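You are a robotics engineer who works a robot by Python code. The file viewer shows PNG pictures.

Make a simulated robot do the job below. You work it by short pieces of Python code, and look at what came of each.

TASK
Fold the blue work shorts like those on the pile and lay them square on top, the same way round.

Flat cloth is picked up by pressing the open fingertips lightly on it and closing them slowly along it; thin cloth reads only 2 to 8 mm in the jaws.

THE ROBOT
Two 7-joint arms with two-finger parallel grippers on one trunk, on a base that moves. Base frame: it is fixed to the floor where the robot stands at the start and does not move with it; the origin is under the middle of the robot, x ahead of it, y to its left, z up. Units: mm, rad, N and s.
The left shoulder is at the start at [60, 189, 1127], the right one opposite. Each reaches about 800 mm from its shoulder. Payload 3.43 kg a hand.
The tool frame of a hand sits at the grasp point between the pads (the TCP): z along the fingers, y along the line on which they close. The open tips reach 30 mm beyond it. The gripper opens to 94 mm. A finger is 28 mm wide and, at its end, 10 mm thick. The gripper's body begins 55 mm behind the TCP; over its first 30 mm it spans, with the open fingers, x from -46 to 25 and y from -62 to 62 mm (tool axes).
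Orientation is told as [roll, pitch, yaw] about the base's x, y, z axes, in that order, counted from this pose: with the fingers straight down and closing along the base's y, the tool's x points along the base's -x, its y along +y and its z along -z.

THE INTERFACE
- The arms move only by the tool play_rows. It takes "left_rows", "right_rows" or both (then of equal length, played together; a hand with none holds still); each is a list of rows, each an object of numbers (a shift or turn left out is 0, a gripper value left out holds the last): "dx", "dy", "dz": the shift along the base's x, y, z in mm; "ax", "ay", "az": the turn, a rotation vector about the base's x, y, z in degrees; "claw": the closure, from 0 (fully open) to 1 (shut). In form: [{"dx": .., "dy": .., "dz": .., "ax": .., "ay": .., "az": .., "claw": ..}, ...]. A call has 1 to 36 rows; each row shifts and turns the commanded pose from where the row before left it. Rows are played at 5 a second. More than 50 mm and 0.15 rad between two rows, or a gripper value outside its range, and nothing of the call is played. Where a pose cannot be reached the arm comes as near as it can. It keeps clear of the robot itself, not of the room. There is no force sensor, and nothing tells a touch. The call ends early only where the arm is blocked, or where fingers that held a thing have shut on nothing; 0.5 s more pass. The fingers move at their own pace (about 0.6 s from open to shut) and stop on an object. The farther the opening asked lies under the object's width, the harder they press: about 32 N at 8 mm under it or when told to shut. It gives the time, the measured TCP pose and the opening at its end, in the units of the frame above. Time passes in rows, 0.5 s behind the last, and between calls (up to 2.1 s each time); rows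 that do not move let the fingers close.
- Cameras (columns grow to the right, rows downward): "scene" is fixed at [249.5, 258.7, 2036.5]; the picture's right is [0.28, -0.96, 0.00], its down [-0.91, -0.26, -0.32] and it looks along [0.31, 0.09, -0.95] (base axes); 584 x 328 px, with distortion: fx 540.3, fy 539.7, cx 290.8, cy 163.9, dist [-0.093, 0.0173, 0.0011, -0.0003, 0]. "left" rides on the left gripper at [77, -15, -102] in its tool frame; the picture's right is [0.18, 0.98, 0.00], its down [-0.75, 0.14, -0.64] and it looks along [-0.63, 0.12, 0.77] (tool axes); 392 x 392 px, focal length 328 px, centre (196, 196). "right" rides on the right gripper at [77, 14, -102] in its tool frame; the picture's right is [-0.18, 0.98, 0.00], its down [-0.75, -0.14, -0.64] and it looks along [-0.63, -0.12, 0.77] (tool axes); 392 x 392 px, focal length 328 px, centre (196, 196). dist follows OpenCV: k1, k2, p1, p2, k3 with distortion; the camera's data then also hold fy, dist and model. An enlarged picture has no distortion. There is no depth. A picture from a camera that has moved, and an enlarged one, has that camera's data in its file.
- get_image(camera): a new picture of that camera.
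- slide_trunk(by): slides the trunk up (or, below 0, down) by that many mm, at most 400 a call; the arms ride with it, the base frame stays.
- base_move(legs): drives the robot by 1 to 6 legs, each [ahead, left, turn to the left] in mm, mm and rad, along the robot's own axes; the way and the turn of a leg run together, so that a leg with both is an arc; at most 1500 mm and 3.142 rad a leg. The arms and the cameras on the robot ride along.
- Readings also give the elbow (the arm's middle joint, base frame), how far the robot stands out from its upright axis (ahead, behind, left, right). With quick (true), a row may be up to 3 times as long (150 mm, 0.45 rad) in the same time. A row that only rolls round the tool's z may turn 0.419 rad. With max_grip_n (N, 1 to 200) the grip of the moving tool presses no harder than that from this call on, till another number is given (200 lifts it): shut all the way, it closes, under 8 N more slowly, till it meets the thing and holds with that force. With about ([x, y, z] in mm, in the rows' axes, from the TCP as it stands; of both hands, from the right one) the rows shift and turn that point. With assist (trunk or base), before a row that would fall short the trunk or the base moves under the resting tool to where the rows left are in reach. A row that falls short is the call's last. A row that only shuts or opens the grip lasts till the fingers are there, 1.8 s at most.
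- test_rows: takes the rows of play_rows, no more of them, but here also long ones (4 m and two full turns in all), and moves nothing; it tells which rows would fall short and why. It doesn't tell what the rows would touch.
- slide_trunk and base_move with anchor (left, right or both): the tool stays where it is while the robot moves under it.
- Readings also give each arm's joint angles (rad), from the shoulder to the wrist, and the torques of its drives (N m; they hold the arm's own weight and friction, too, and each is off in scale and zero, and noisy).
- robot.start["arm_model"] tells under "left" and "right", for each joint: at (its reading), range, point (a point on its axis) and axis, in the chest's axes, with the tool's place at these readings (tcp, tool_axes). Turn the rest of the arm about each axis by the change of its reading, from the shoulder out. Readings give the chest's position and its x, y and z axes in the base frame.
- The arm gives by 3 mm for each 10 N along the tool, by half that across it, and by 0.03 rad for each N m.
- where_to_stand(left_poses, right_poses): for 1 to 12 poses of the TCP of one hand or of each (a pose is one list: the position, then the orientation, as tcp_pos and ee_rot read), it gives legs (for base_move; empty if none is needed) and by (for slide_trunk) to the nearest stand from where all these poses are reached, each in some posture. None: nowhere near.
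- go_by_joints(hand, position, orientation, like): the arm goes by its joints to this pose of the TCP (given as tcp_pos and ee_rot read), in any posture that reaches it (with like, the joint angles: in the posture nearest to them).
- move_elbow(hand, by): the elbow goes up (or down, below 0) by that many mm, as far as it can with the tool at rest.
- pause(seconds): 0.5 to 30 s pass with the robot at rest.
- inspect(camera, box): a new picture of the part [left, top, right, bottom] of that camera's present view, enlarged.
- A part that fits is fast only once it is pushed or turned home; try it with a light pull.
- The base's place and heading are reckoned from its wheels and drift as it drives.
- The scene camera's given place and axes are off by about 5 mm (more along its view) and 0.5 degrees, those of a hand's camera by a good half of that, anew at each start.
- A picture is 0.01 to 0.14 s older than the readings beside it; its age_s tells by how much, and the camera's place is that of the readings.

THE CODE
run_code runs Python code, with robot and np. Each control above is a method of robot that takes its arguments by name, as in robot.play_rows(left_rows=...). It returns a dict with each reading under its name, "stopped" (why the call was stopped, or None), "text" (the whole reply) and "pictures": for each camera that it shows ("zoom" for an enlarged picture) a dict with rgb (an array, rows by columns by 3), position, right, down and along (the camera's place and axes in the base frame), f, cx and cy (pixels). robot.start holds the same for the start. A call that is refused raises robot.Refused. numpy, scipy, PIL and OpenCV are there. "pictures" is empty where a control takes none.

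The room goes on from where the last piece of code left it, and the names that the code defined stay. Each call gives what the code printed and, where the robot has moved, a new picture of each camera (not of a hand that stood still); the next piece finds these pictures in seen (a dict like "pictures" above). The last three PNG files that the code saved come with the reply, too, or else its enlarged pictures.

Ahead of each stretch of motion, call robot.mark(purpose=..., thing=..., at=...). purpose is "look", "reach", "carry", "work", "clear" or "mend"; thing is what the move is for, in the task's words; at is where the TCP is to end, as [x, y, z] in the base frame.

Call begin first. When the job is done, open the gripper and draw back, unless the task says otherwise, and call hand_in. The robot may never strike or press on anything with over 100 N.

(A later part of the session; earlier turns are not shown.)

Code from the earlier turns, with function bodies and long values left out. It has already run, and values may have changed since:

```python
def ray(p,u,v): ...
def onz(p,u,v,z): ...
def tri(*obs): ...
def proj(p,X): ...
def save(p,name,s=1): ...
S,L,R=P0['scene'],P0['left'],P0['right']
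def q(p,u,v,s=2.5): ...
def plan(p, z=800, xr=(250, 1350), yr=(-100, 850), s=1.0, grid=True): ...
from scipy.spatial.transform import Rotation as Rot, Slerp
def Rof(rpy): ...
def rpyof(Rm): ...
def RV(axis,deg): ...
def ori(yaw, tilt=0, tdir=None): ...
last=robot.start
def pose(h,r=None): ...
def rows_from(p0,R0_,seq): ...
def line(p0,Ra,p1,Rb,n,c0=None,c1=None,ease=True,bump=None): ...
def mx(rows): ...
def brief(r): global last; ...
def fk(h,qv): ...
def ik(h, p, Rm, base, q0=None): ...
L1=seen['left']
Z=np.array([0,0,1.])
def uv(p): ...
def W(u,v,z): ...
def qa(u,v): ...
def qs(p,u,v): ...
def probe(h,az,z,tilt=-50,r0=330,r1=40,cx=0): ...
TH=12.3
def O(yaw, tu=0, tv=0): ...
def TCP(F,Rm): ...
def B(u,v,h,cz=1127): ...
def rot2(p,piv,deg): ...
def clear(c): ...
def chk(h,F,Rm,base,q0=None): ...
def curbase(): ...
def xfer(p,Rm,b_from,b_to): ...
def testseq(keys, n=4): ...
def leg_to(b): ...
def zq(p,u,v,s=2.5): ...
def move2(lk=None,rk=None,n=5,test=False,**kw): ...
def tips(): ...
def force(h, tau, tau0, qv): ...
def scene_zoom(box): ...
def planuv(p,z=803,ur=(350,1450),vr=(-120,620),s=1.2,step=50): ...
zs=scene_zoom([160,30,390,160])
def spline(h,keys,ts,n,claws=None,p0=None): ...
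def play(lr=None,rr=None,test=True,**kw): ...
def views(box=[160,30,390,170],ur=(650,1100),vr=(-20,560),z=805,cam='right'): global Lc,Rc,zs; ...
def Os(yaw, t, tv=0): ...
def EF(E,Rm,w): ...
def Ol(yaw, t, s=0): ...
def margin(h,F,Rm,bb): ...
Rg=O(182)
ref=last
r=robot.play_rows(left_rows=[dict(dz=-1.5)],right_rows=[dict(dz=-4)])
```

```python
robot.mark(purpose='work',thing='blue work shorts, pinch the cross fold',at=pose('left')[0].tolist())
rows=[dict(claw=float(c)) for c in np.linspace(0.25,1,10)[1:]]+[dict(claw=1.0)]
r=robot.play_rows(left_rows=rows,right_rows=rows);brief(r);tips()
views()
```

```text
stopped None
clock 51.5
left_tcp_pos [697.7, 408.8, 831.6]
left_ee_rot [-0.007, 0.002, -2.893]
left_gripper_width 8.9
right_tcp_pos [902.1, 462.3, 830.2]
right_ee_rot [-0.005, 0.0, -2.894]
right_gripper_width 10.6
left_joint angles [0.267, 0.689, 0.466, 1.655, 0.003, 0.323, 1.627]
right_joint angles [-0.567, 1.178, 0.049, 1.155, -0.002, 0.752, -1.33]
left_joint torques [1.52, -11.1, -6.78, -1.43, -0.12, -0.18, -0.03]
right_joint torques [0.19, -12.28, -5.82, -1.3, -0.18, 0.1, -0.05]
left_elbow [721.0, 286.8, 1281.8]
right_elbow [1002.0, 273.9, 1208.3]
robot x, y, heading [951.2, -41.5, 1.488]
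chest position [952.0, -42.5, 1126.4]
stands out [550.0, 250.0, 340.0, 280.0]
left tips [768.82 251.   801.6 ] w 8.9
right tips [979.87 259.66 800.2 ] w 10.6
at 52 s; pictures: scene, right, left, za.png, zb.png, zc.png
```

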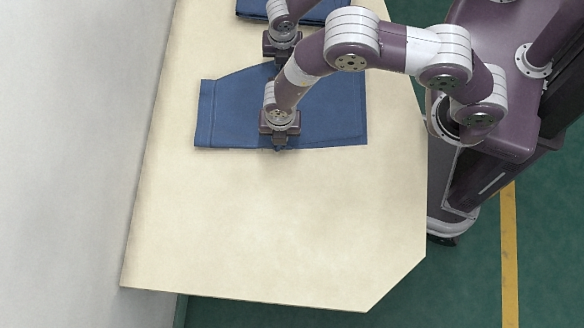

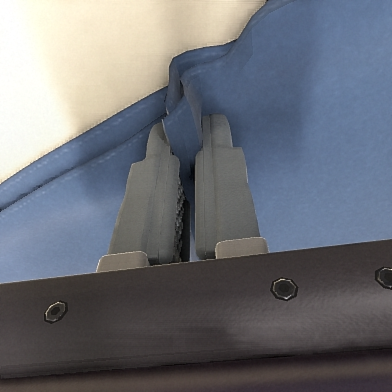

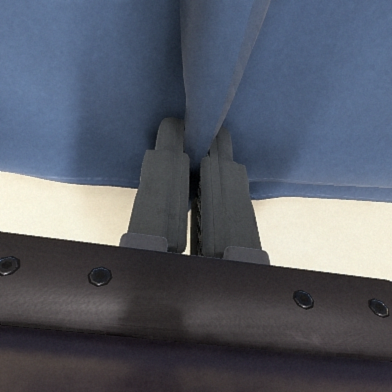

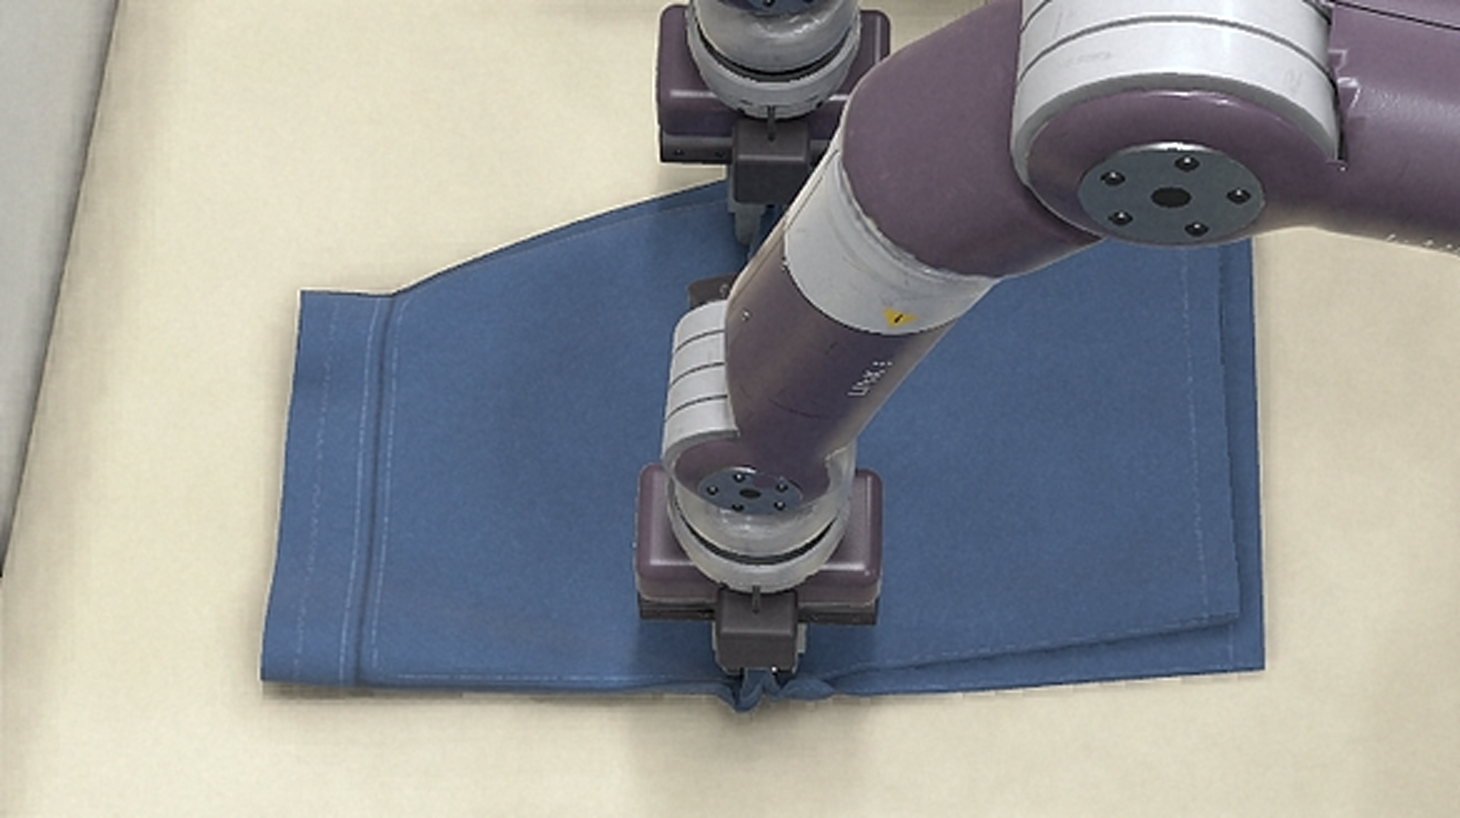

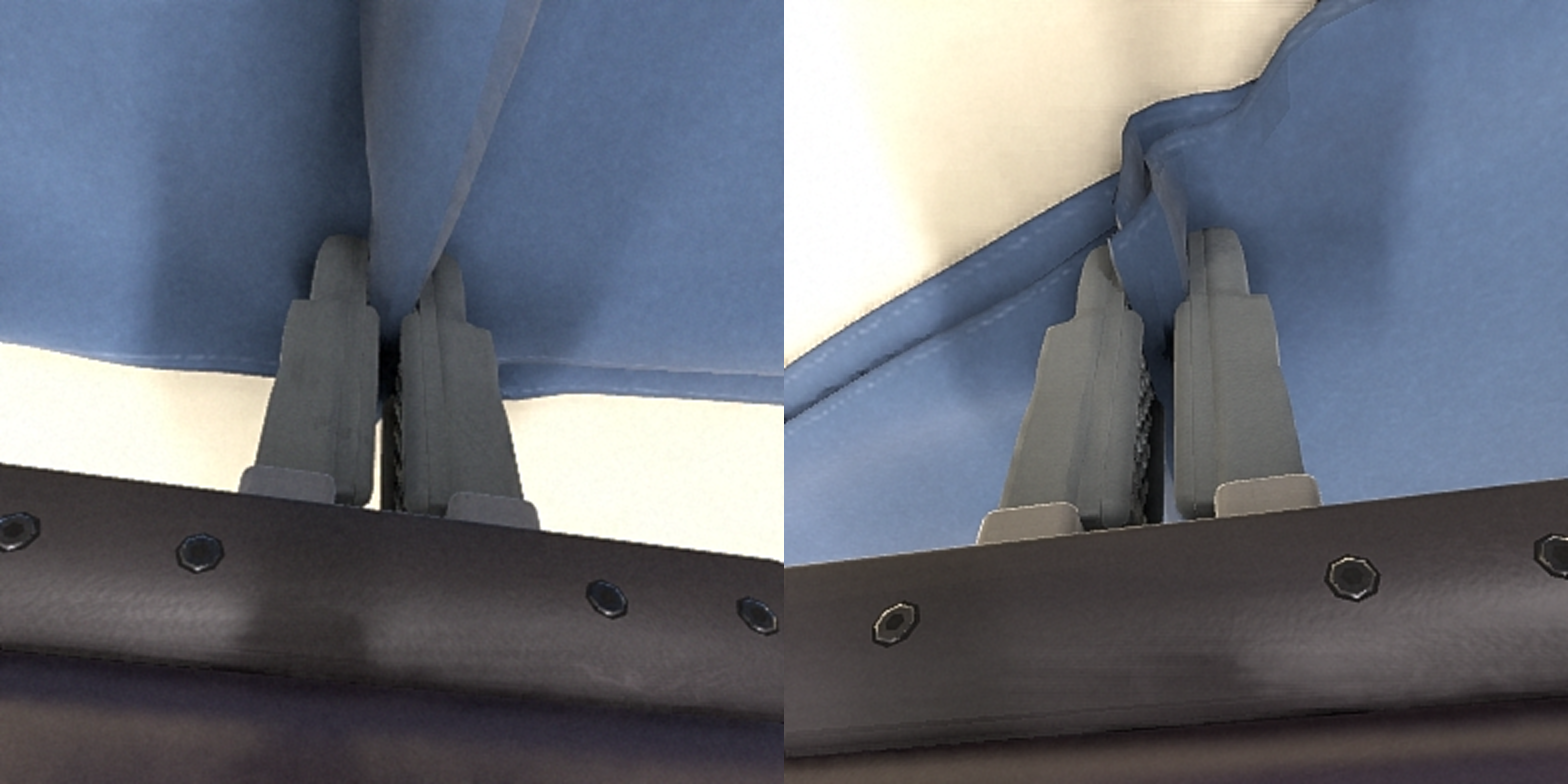

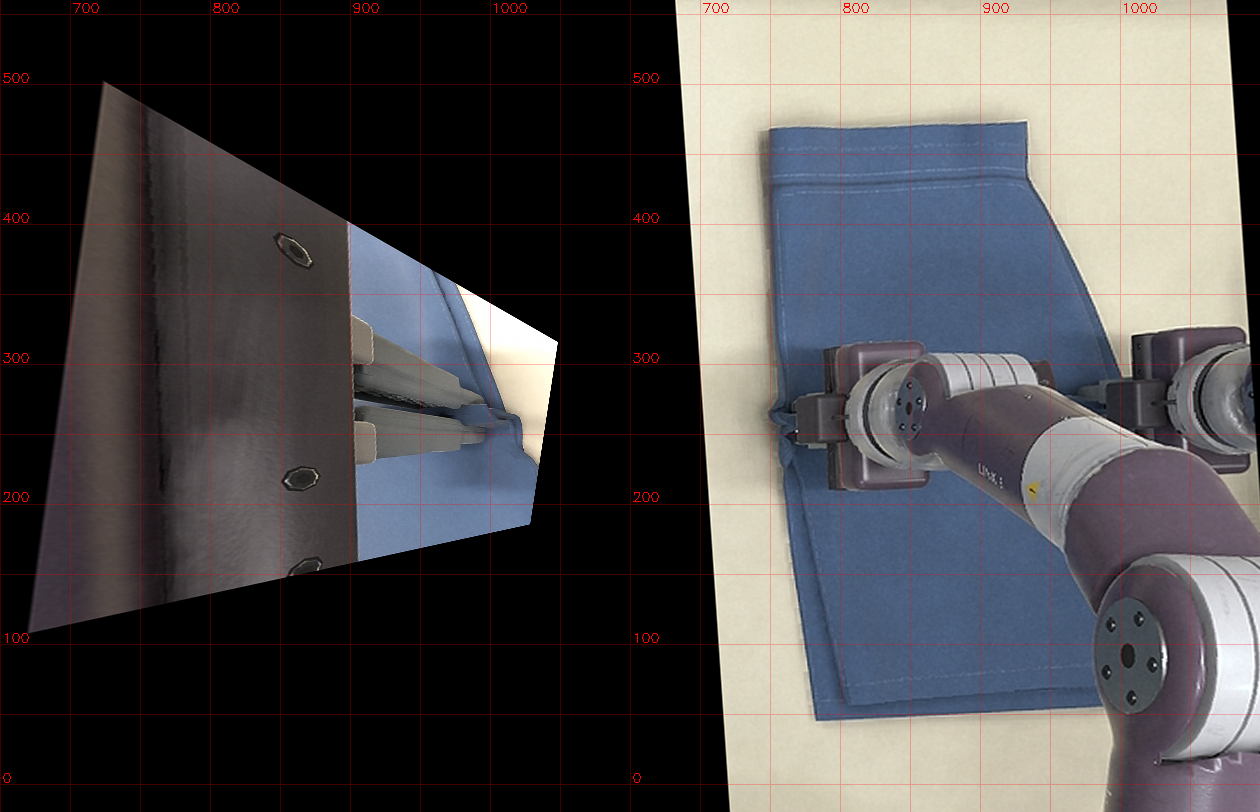

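```python
Rk=Ol(182,8)
print(uv(Rk[:,2]))
robot.mark(purpose='carry',thing='blue work shorts',at=TCP((768,251,920),Rk).tolist())
r=play(spline('left',[((768,251,920),Rk)],[1],8,p0=pose('left')[0]-2*Z),spline('right',[((980.5,259,920),Rk)],[1],8,p0=pose('right')[0]-3*Z))
if r: views()
```

```text
[-0.    0.14 -0.99]
[array([17.84,  0.02]), array([18.2 ,  0.02])]
stopped None
clock 53.6
left_tcp_pos [697.8, 404.9, 949.0]
left_ee_rot [-0.131, 0.0, -2.892]
left_gripper_width 8.4
right_tcp_pos [903.8, 457.6, 948.0]
right_ee_rot [-0.131, -0.002, -2.89]
right_gripper_width 10.3
left_joint angles [0.264, 0.332, 0.414, 1.869, -0.023, 0.393, 1.656]
right_joint angles [-0.579, 0.829, 0.066, 1.403, -0.047, 0.714, -1.288]
left_joint torques [1.6, -10.88, -8.97, -3.55, -0.19, -0.1, -0.06]
right_joint torques [1.08, -15.48, -8.61, -3.03, -0.29, -0.02, -0.07]
left_elbow [735.1, 213.9, 1369.9]
right_elbow [1020.1, 232.0, 1306.0]
robot x, y, heading [951.2, -41.5, 1.488]
chest position [951.5, -41.3, 1126.4]
stands out [540.0, 250.0, 340.0, 280.0]
left tips [767.9  250.87 919.26] w 8.4
right tips [980.33 258.47 918.26] w 10.3
at 54 s; pictures: scene, right, left, za.png, zb.png, zc.png
```

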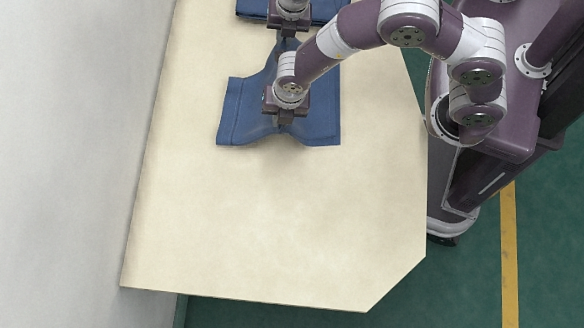

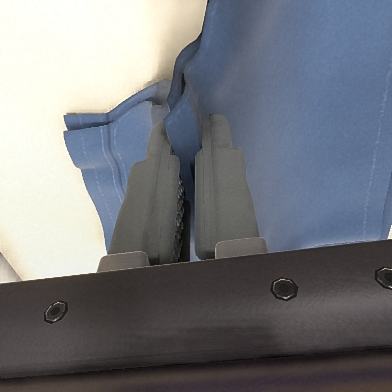

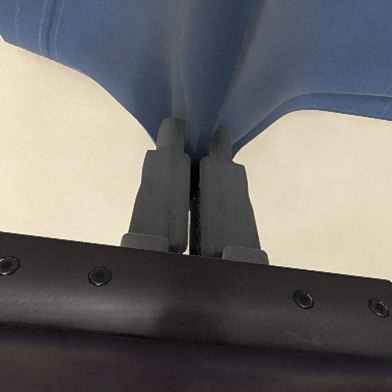

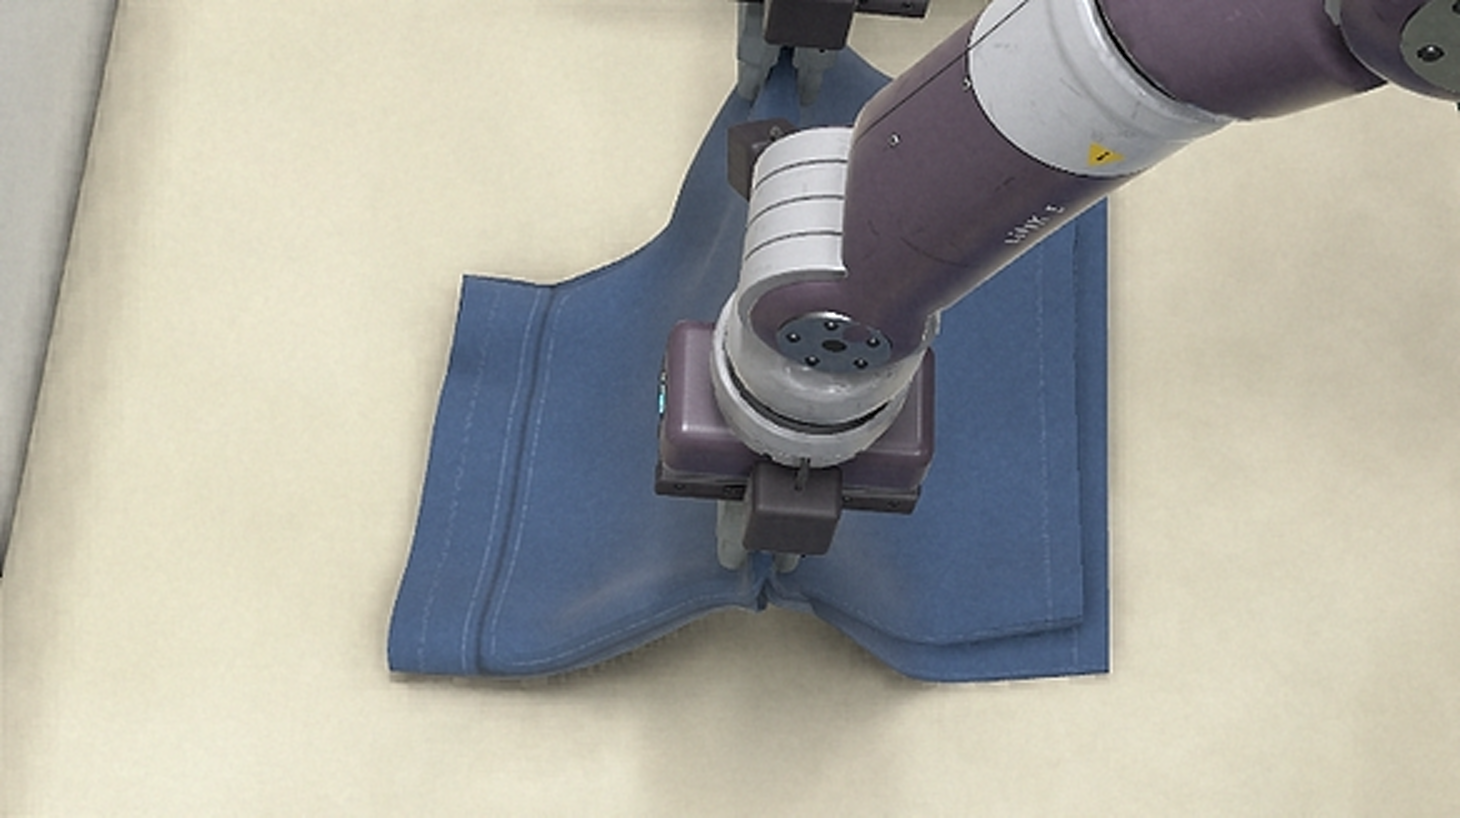

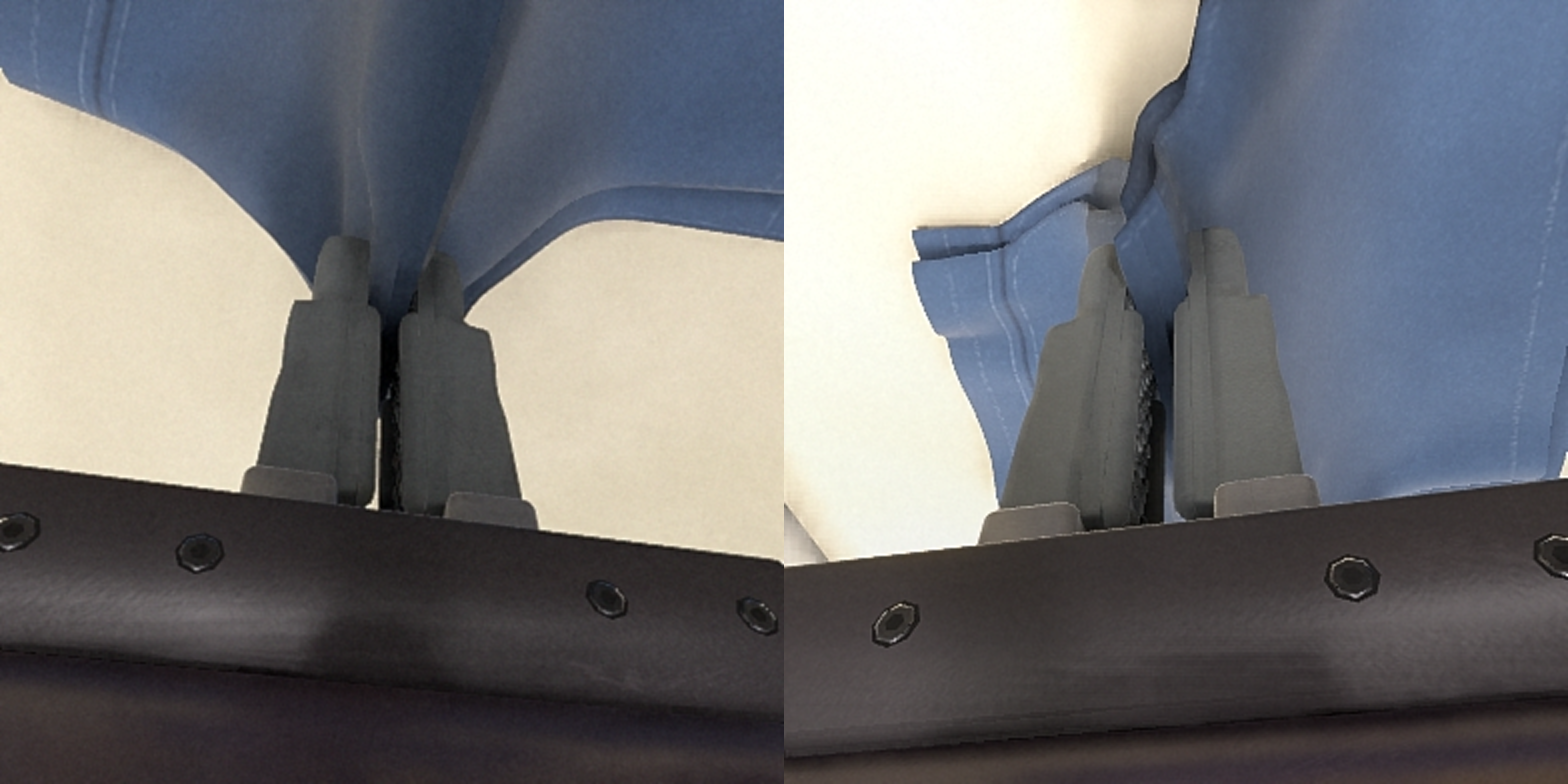

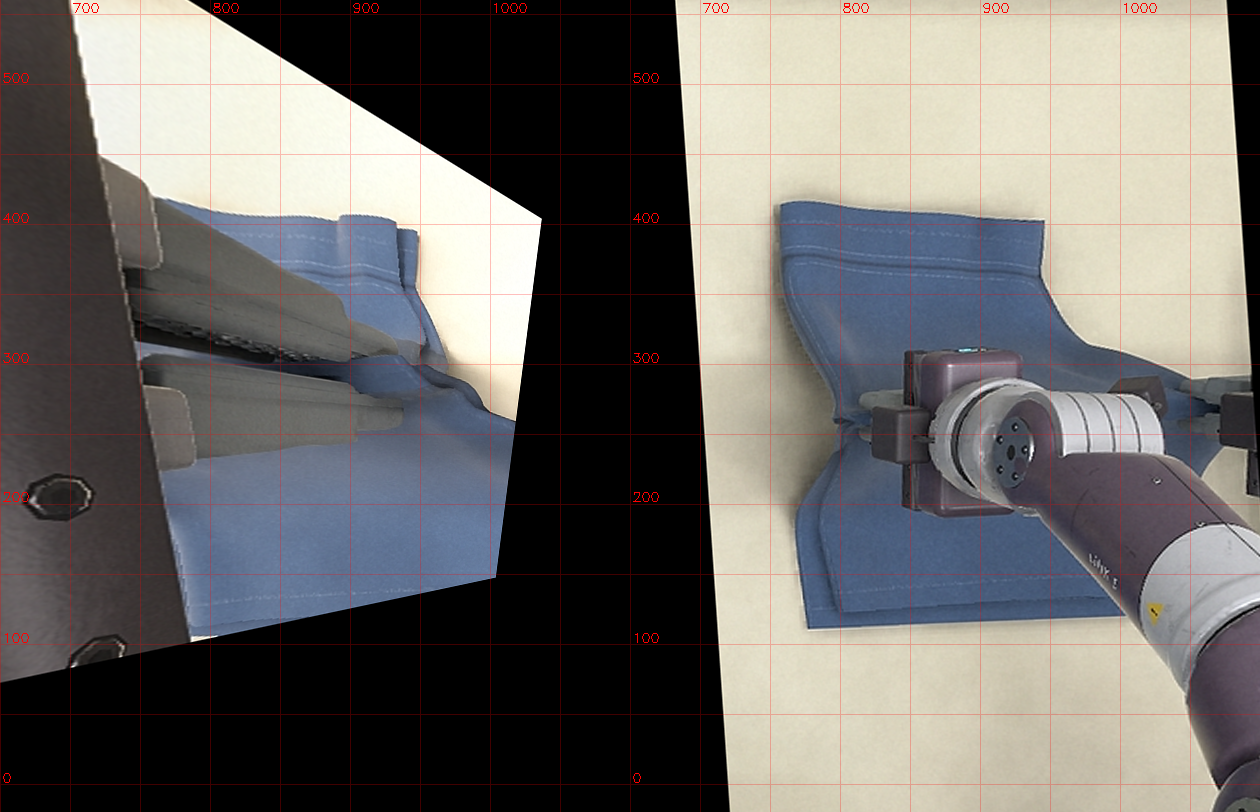

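```python
for n_,p_,z_ in (('fold L',(95,797),845),('fold R',(1040,800),845),('waist L',(174,388),851),('waist R',(657,388),851),('waist mid',(420,392),849),('band L',(167,432),849),('band R',(668,430),849),('leg far R',(943,480),840),('leg far in',(740,477),841),('leg side',(1005,720),840),('2nd far R',(1000,505),824),('2nd side',(1090,810),824),('table end R',(948,396),798),('table end L',(0,404),798),('yellow',(402,357),800)):
    print(n_,uv(onz(*qa(*p_),z_)))
Rk=Ol(182,20)
robot.mark(purpose='carry',thing='blue work shorts',at=TCP((768,251,1095),Rk).tolist())
r=play(spline('left',[((768,251,1095),Rk)],[1],10),spline('right',[((980.5,259,1095),Rk)],[1],10))
if r:
    views()
    b4=B(825,-262,30,last['chest position'][2]);print(leg_to(b4))
    keys=[(b4,((1365,350,1085),Ol(87,35,12)),((1355,138,1085),Ol(87,35,12))),
          (b4,((1290,354,1010),Ol(87,40,12)),((1280,142,1010),Ol(87,40,12))),
          (b4,((1150,362,870),Ol(87,50,15)),((1139,150,870),Ol(87,50,20))),
          (b4,((1090,362,885),Ol(87,45,15)),((1079,150,885),Ol(87,45,20)))]
    cb=curbase()
    for k in keys:
        a_=chk('left',*k[1],k[0]);b_=chk('right',*k[2],k[0]);print(a_[0],round(a_[1],1),int(a_[3]),b_[0],round(b_[1],1),int(b_[3]))
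    print(testseq(keys,8))
```

```text
fold L [1118.5  395.7  845. ]
fold R [1103.39  129.64  845.  ]
waist L [1358.51  387.56  851.  ]
waist R [1346.89  204.18  851.  ]
waist mid [1353.29  293.77  849.  ]
band L [1327.32  388.32  849.  ]
band R [1317.48  204.14  849.  ]
leg far R [1291.58  109.1   840.  ]
leg far in [1296.23  181.19  841.  ]
leg side [1148.46  126.77  840.  ]
2nd far R [1301.48   85.37  824.  ]
2nd side [1127.46  107.17  824.  ]
table end R [1437.71   68.82  798.  ]
table end L [1455.64  469.25  798.  ]
yellow [1484.96  297.27  800.  ]
[array([20.79,  0.03]), array([20.9 ,  0.03])]
stopped None
clock 56.5
left_tcp_pos [699.3, 399.4, 1123.2]
left_ee_rot [-0.351, 0.002, -2.889]
left_gripper_width 8.4
right_tcp_pos [905.6, 451.9, 1123.8]
right_ee_rot [-0.347, 0.0, -2.894]
right_gripper_width 10.3
left_joint angles [0.251, -0.049, 0.236, 1.958, -0.044, 0.644, 1.682]
right_joint angles [-0.607, 0.492, -0.017, 1.499, -0.127, 0.836, -1.223]
left_joint torques [1.94, -8.24, -8.05, -5.1, -0.42, -0.44, -0.1]
right_joint torques [1.1, -12.52, -8.29, -3.79, -0.54, -0.19, -0.01]
left_elbow [759.9, 86.9, 1435.0]
right_elbow [1055.9, 155.9, 1392.0]
robot x, y, heading [951.2, -41.5, 1.488]
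chest position [951.7, -41.8, 1126.4]
stands out [520.0, 250.0, 330.0, 280.0]
left tips [ 768.    251.57 1095.03] w 8.4
right tips [ 980.75  258.8  1095.59] w 10.3
[-75.98415713152184, 64.51608396048763, -0.7497257264063987]
[ 0.18  1.24 -0.22  0.55  0.28  0.96  0.8 ] 11.9 590 [-0.58  1.04 -0.21  0.94 -0.55  0.96 -0.26] 4.0 567
[0.3  0.76 0.37 0.92 0.71 0.57 0.27] 0.0 527 [-0.74  0.77  0.32  0.97 -0.85  0.84  0.18] 0.0 526
[ 0.58  0.47  1.43  0.46  1.47  0.62 -0.68] 0.0 439 [-1.06  0.83  0.77  0.84 -1.35  0.86  0.93] 0.0 489
[ 0.68  0.3   1.39  0.72  1.37  0.62 -0.72] 0.0 414 [-1.16  0.78  0.69  0.95 -1.21  0.86  0.92] 0.0 485
left hand would fall short: row 8 (row 8: joint 6 at its end (1 is at the shoulder); short by 17.0 mm and 0.035 rad; another posture of the arm reaches the last pose; with assist the robot looks for a place from which the rows are in reach)
right hand would fall short: row 8 (row 8: joint 6 at its end (1 is at the shoulder); short by 6.0 mm and 0.035 rad; another posture of the arm reaches the last pose; with assist the robot looks for a place from which the rows are in reach)
at 59 s; pictures: scene, right, left, za.png, zb.png, zc.png
```

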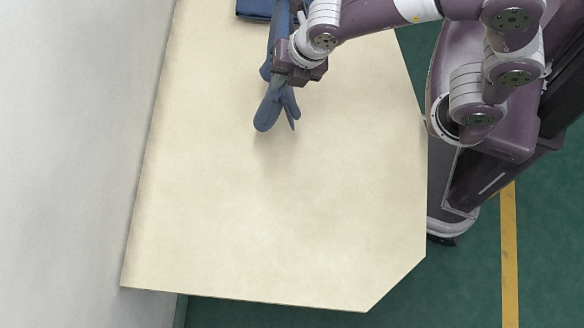

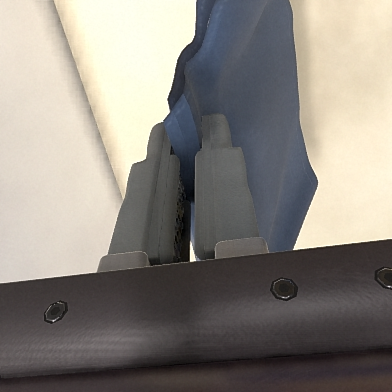

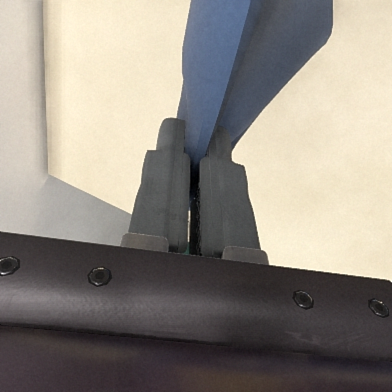

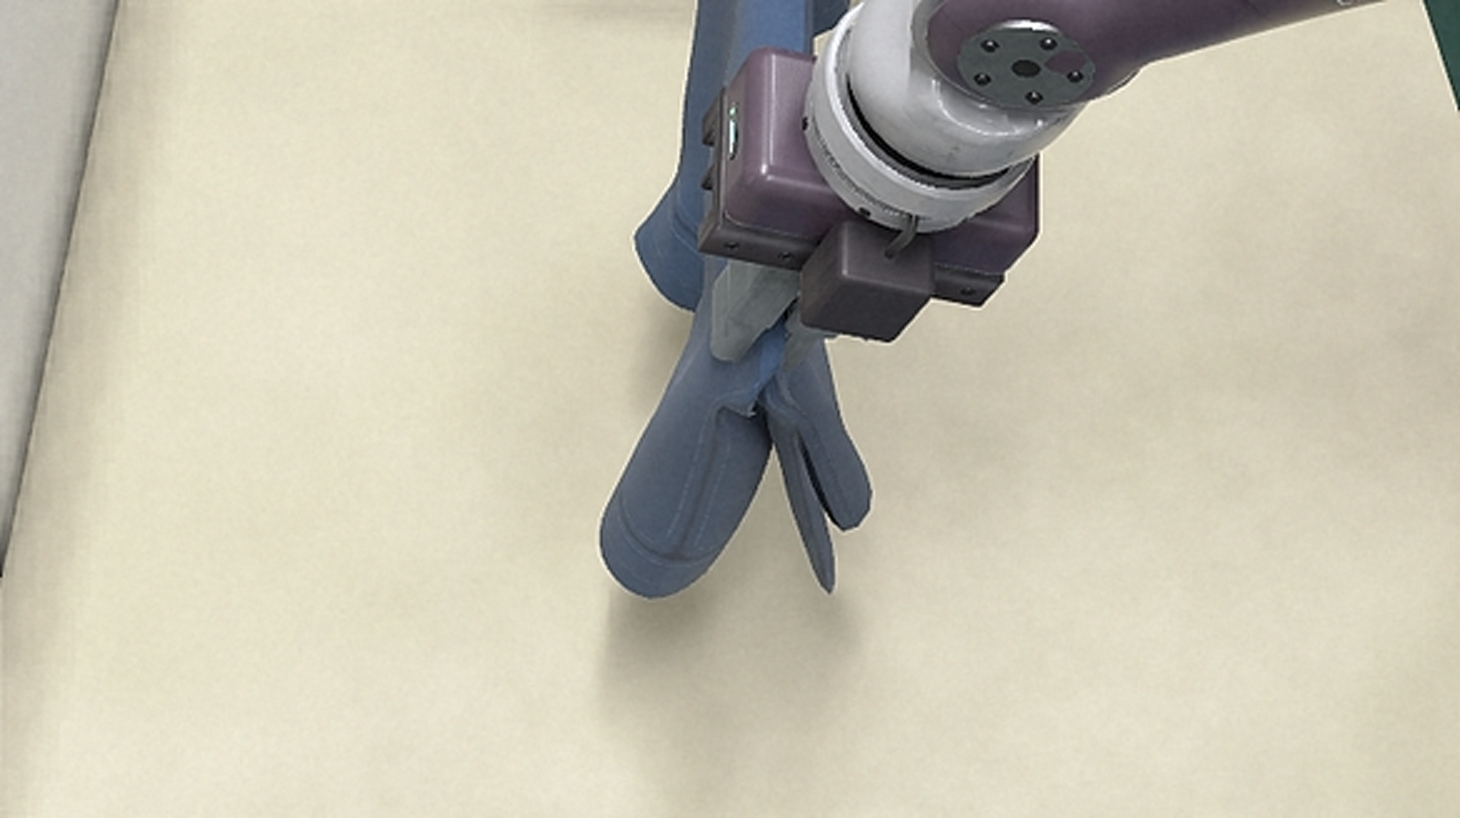

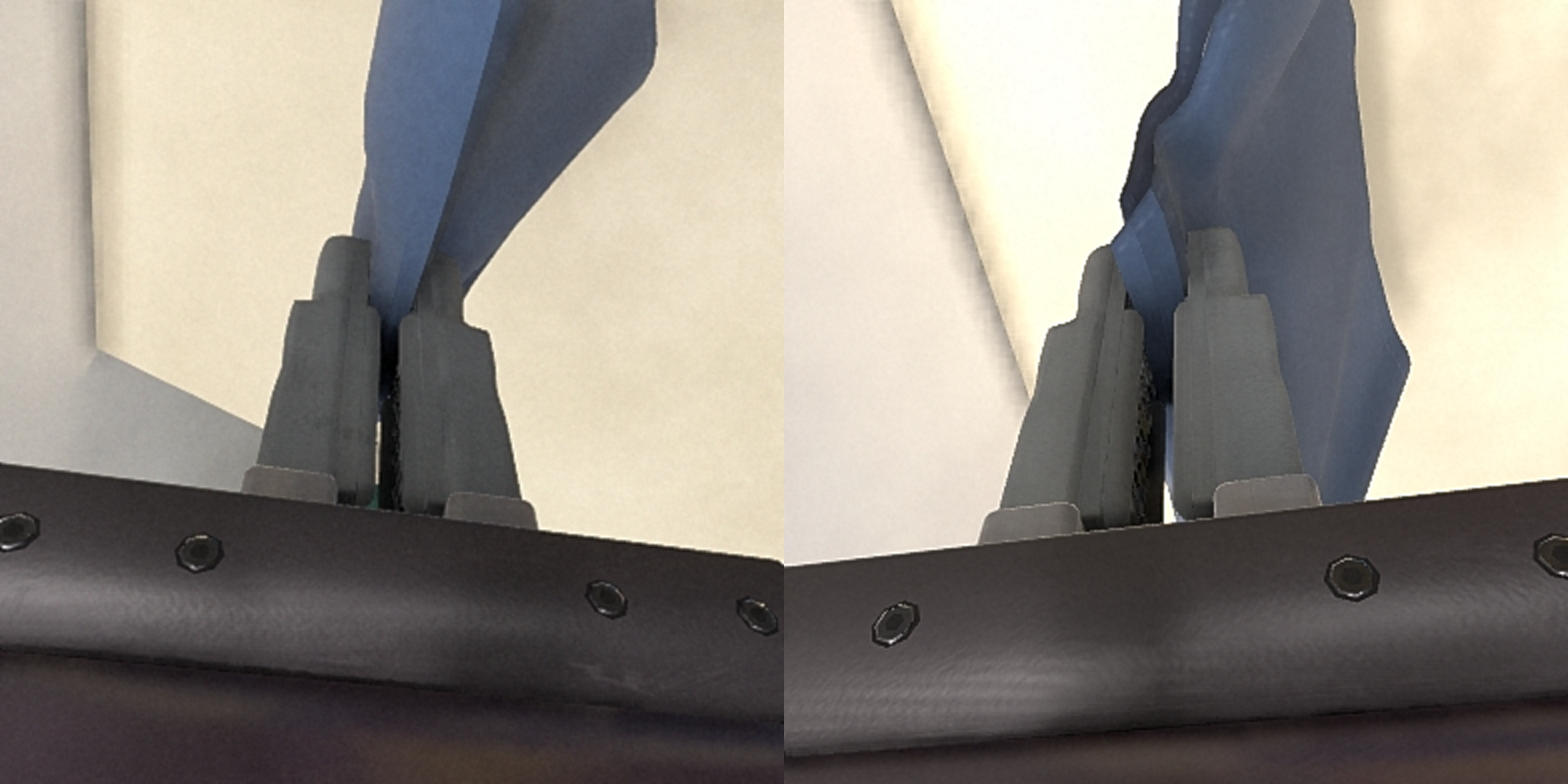

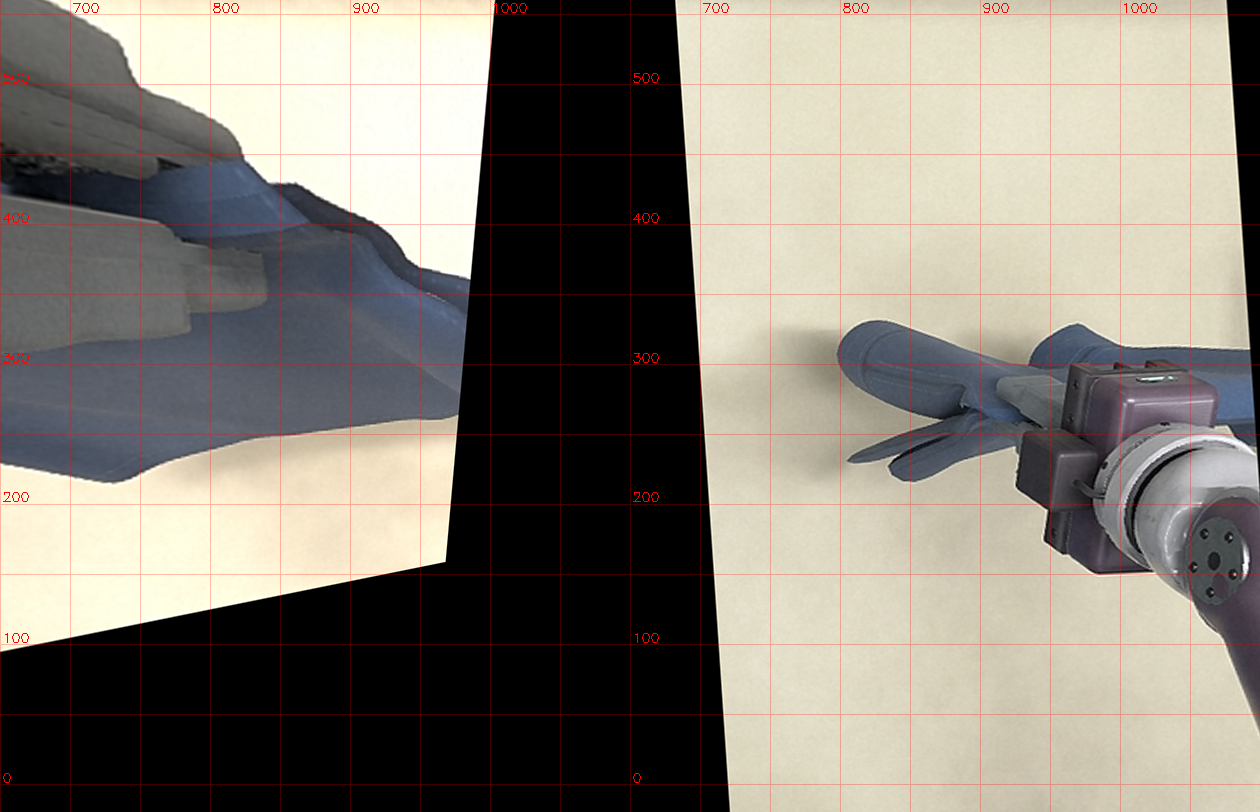

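```python
PA=np.radians(-2.8);Up=np.array([np.cos(PA),np.sin(PA)]);Vp=np.array([-np.sin(PA),np.cos(PA)])
off=np.array([-5.,-9.])      # odometry minus scene
Lfin=np.array([1144.,376.])
def key(d,z,t,sl,sr,yaw=87.2):
    l=Lfin+off+d*Up;r_=l-212.6*Vp
    return ((l[0],l[1],z),Ol(yaw,t,sl)),((r_[0],r_[1],z),Ol(yaw,t,sr))
path=[(140,1095,32,12,12),(270,1085,45,16,18),(268,1048,45,16,18),(215,1035,45,16,18),(150,985,45,15,18),(75,920,47,14,20),(0,872,50,14,22),(-55,885,46,14,22),(-80,960,35,14,22)]
for st in ((870,-255,30),(860,-258,27),(885,-252,33)):
    b4=B(*st,last['chest position'][2]);print(st,clear(np.array(st[:2],float)))
    keys=[(b4,)+key(*p_) for p_ in path]
    print(testseq(keys,4))
    print([(round(margin('left',*k[1],b4)[0]),round(margin('right',*k[2],b4)[0])) for k in keys])
```

```text
(870, -255, 30) 157.6879127182256
right hand would fall short: row 4 (row 4: joint 6 at its end (1 is at the shoulder); short by 6.0 mm and 0.052 rad; another posture of the arm reaches the last pose; with assist the robot looks for a place from which the rows are in reach)
[(18, -6), (25, 23), (33, 28), (49, 25), (48, 22), (39, 16), (26, 6), (25, 5), (35, 13)]
(860, -258, 27) 157.8923684032892
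right hand would fall short: row 4 (row 4: joint 6 at its end (1 is at the shoulder); short by 13.0 mm and 0.087 rad; another posture of the arm reaches the last pose; with assist the robot looks for a place from which the rows are in reach)
[(18, -10), (25, 21), (33, 27), (49, 25), (47, 22), (39, 17), (26, 7), (25, 6), (34, 14)]
(885, -252, 33) 158.9189804655437
every row is in reach
[(19, -3), (30, 24), (38, 29), (50, 24), (47, 20), (38, 14), (25, 3), (24, 2), (34, 11)]
at 59 s; pictures: scene
```

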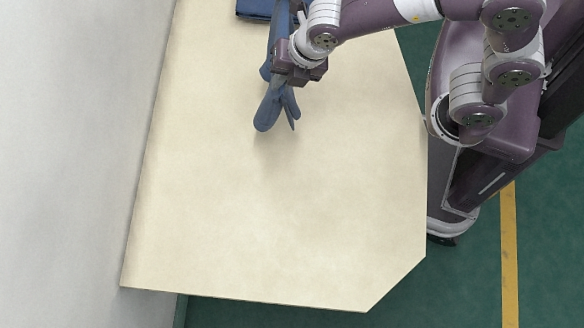

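```python
b4=B(877,-254,32,last['chest position'][2])
k1=key(140,1095,35,14,19)
robot.mark(purpose='carry',thing='blue work shorts',at=TCP(*k1[0]).tolist())
r=robot.base_move(legs=[leg_to(b4)]);brief(r);tips()
cb=curbase();print(uv(np.array([cb[0],cb[1],0])),np.degrees(cb[2])-TH)
def tipuv(h):
    P_,Rm=pose(h);return uv(P_+30*Rm[:,2])
def pair_turn(kl,kr,n):
    # both hands about their common midpoint, keeping their distance
    a0,b0=tipuv('left'),tipuv('right');a1,b1_=np.array(kl[0]),np.array(kr[0])
    an0=np.arctan2(*(a0-b0)[[1,0]]);an1=np.arctan2(*(a1-b1_)[[1,0]]);out={}
    for h,k,sg in (('left',kl,1),('right',kr,-1)):
        P_,Ra=pose(h);sl=Slerp([0,1],Rot.from_matrix([Ra,k[1]]));seq=[]
        for i in range(1,n+1):
            t=i/n;s=min(1,0.3*t+0.7*(3*t*t-2*t**3))
            m=(a0+b0)/2*(1-s)+(a1+b1_)/2*s;an=an0+(an1-an0)*s
            hl=(np.linalg.norm((a0-b0)[:2])*(1-s)+np.linalg.norm((a1-b1_)[:2])*s)/2
            Rm=sl(s).as_matrix();seq.append((TCP(m+sg*hl*np.array([np.cos(an),np.sin(an),0]),Rm),Rm,None))
        out[h]=rows_from(P_,Ra,seq)
    return out['left'],out['right']
r=play(*pair_turn(*k1,13))
if r: views(box=[200,0,380,100],ur=(1000,1500),vr=(0,560),z=850)
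```

```text
stopped None
clock 60.8
left_tcp_pos [1008.4, 438.5, 1122.9]
left_ee_rot [-0.351, 0.0, 2.686]
left_gripper_width 8.6
right_tcp_pos [1199.7, 344.7, 1122.9]
right_ee_rot [-0.347, 0.0, 2.681]
right_gripper_width 10.4
left_joint angles [0.251, -0.049, 0.236, 1.96, -0.047, 0.644, 1.686]
right_joint angles [-0.607, 0.494, -0.017, 1.497, -0.127, 0.834, -1.222]
left_joint torques [1.64, -8.66, -8.32, -4.95, -0.28, -0.49, -0.06]
right_joint torques [0.25, -13.05, -8.0, -3.66, -0.41, -0.28, -0.01]
left_elbow [851.1, 161.9, 1435.0]
right_elbow [1120.9, 21.9, 1391.9]
robot x, y, heading [914.0, -62.2, 0.782]
chest position [913.6, -60.5, 1126.6]
stands out [520.0, 240.0, 330.0, 280.0]
left tips [1085.07  221.7  1094.73] w 8.6
right tips [1251.97   89.18 1094.69] w 10.4
[ 879.77 -255.48    0.  ] 32.50529957923038
[array([24.26,  0.09]), array([7.46, 0.09])]
stopped None
clock 64.2
left_tcp_pos [1157.6, 613.0, 1117.9]
left_ee_rot [-0.625, -0.195, 1.876]
left_gripper_width 8.8
right_tcp_pos [1192.9, 404.2, 1117.9]
right_ee_rot [-0.638, -0.267, 1.932]
right_gripper_width 10.3
left_joint angles [0.297, 0.59, 0.164, 1.194, 0.499, 0.667, 0.419]
right_joint angles [-0.778, 0.59, 0.059, 1.368, -0.749, 0.782, 0.175]
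left_joint torques [1.95, -16.45, -11.39, -6.34, 0.23, -1.56, -0.02]
right_joint torques [0.85, -15.26, -8.76, -3.03, -0.45, 0.53, -0.06]
left_elbow [927.1, 309.8, 1351.0]
right_elbow [1090.8, 57.9, 1364.1]
robot x, y, heading [914.0, -62.2, 0.782]
chest position [914.0, -59.5, 1126.7]
stands out [680.0, 240.0, 390.0, 280.0]
left tips [1278.67  358.61 1094.03] w 8.8
right tips [1268.37  149.7  1094.66] w 10.3
at 65 s; pictures: scene, right, left, za.png, zb.png, zc.png
```

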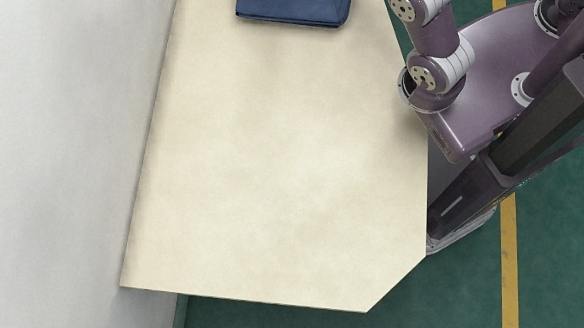

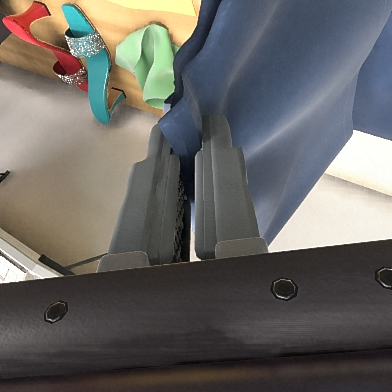

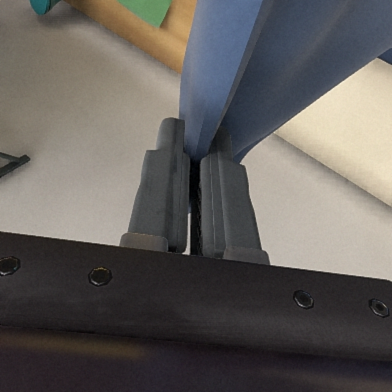

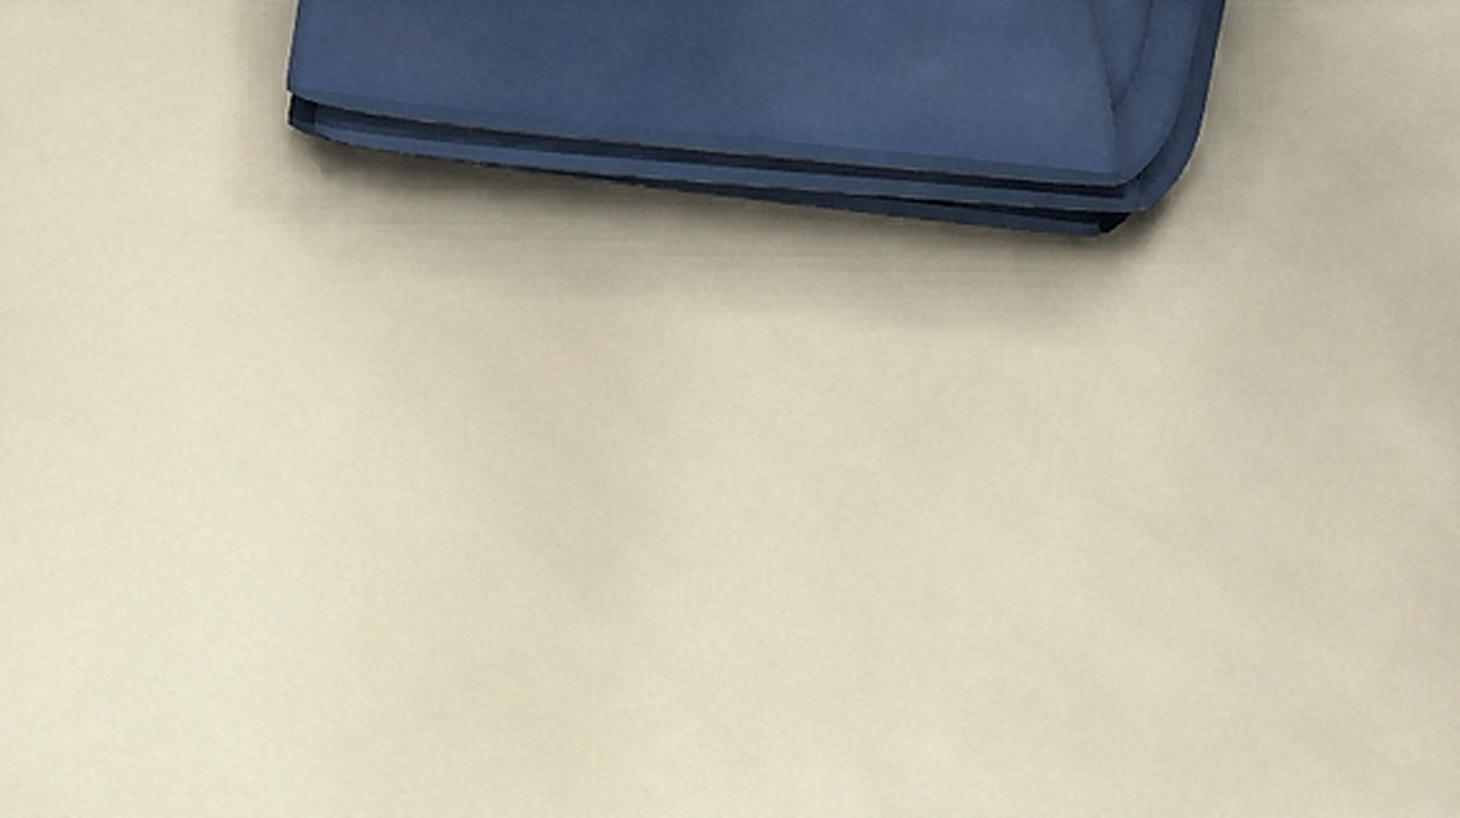

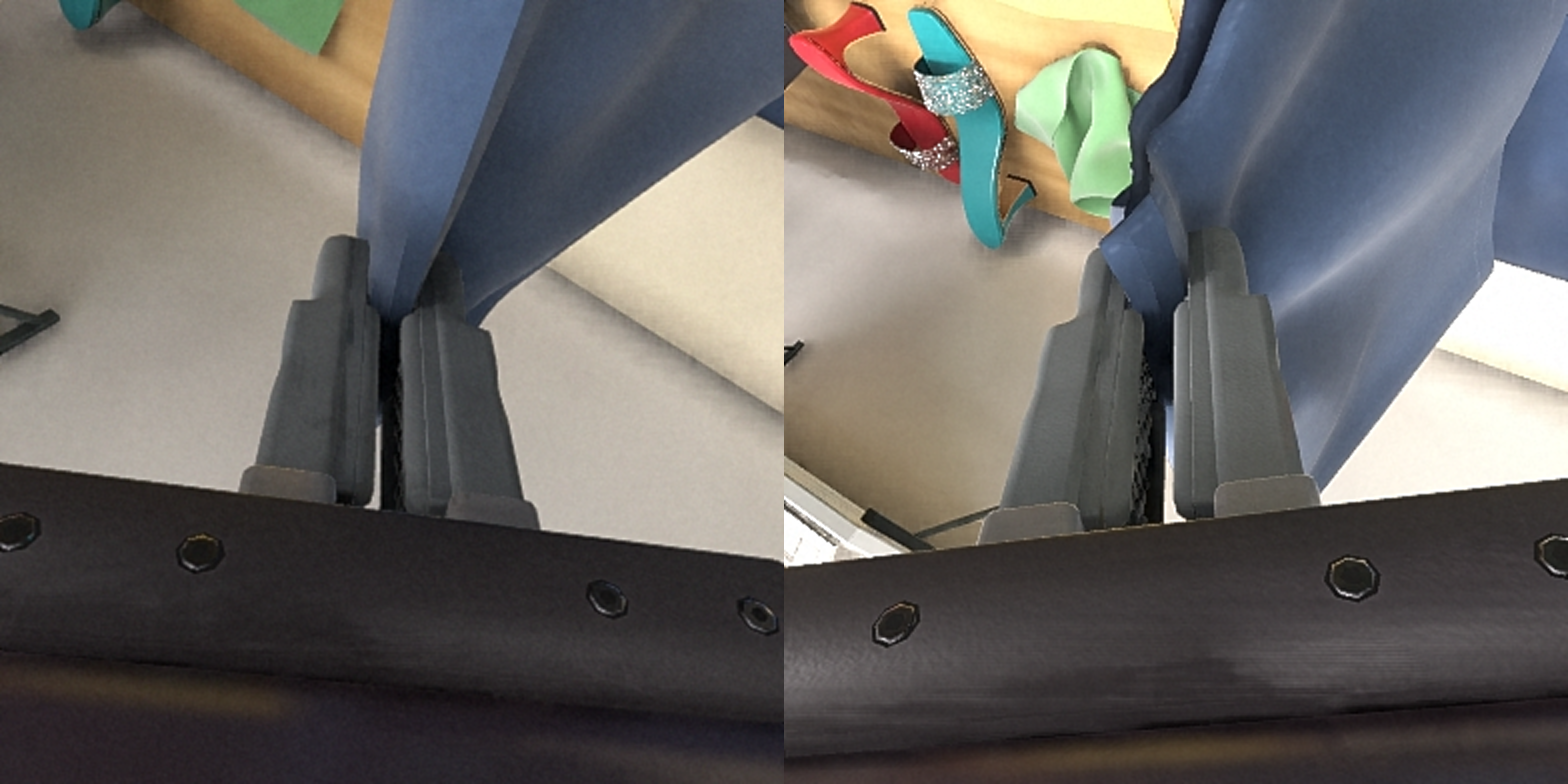

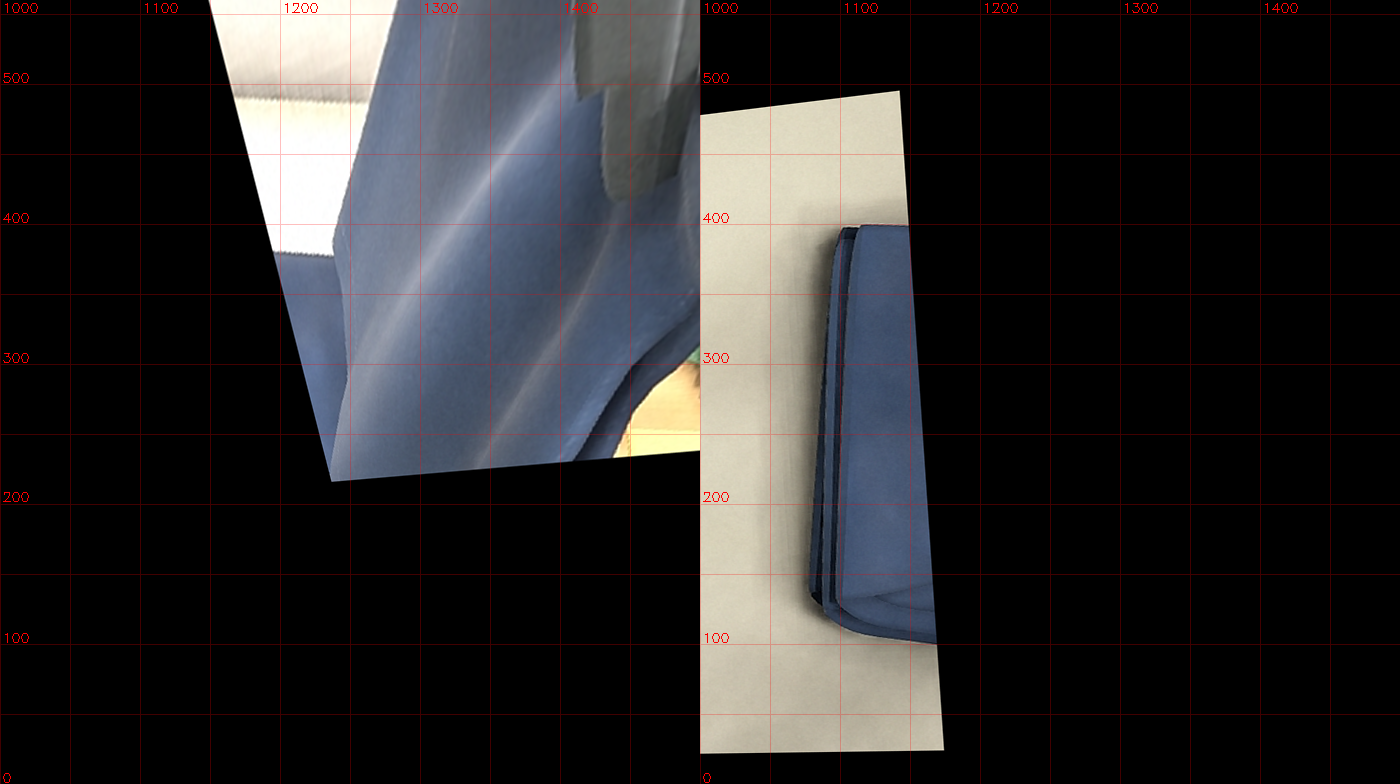

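```python
L7,R7=Lc,Rc
def q2(p,u,v): return (p,(u+.5)/2-.5,(v+.5)/2-.5)
print('pile spine L',uv(onz(*q2(L7,759,116),850)),uv(onz(*q2(L7,783,128),850)))
print('pile spine R',uv(onz(*q2(R7,1495-784,260),850)),uv(onz(*q2(R7,1567-784,280),850)))
print('back edge L',uv(onz(*q2(L7,548,266),798)),uv(onz(*q2(L7,783,413),798)))
print('back edge R',uv(onz(*q2(R7,1437-784,349),798)),uv(onz(*q2(R7,1567-784,394),798)))
print('back edge scene',uv(onz(*q(S,299,714),798)),uv(onz(*q(S,441,0),798)))
print('green corner L',uv(onz(*q2(L7,319,56),802)),'R',uv(onz(*q2(R7,1110-784,217),802)),'ZA',uv(onz(*qa(78,325),802)))
print('yellow R',uv(onz(*q2(R7,1177-784,32),801)),'ZA',uv(onz(*qa(402,357),801)))
zr=robot.inspect(camera='right',box=[20,0,220,200])['pictures']['zoom'];save(zr,'za.png',2)
save(np.hstack([planuv(R7,800,(1400,1800),(200,620),1.6),planuv(L1,800,(1400,1800),(200,620),1.6)]),'zb.png')
```

```text
pile spine L [1245.24  389.78  850.  ] [1233.42  390.22  850.  ]
pile spine R [1237.19  378.17  850.  ] [1194.96  379.86  850.  ]
back edge L [1321.27  562.48  798.  ] [1133.43  570.81  798.  ]
back edge R [1272.15  562.89  798.  ] [1161.47  567.99  798.  ]
back edge scene [403.34 598.13 798.  ] [1176.18  574.22  798.  ]
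green corner L [1547.29  496.65  802.  ] R [1630.    507.66  802.  ] ZA [1522.48  442.63  802.  ]
yellow R [1486.43  287.15  801.  ] ZA [1482.88  297.32  801.  ]
at 65 s; pictures: za.png, zb.png
```

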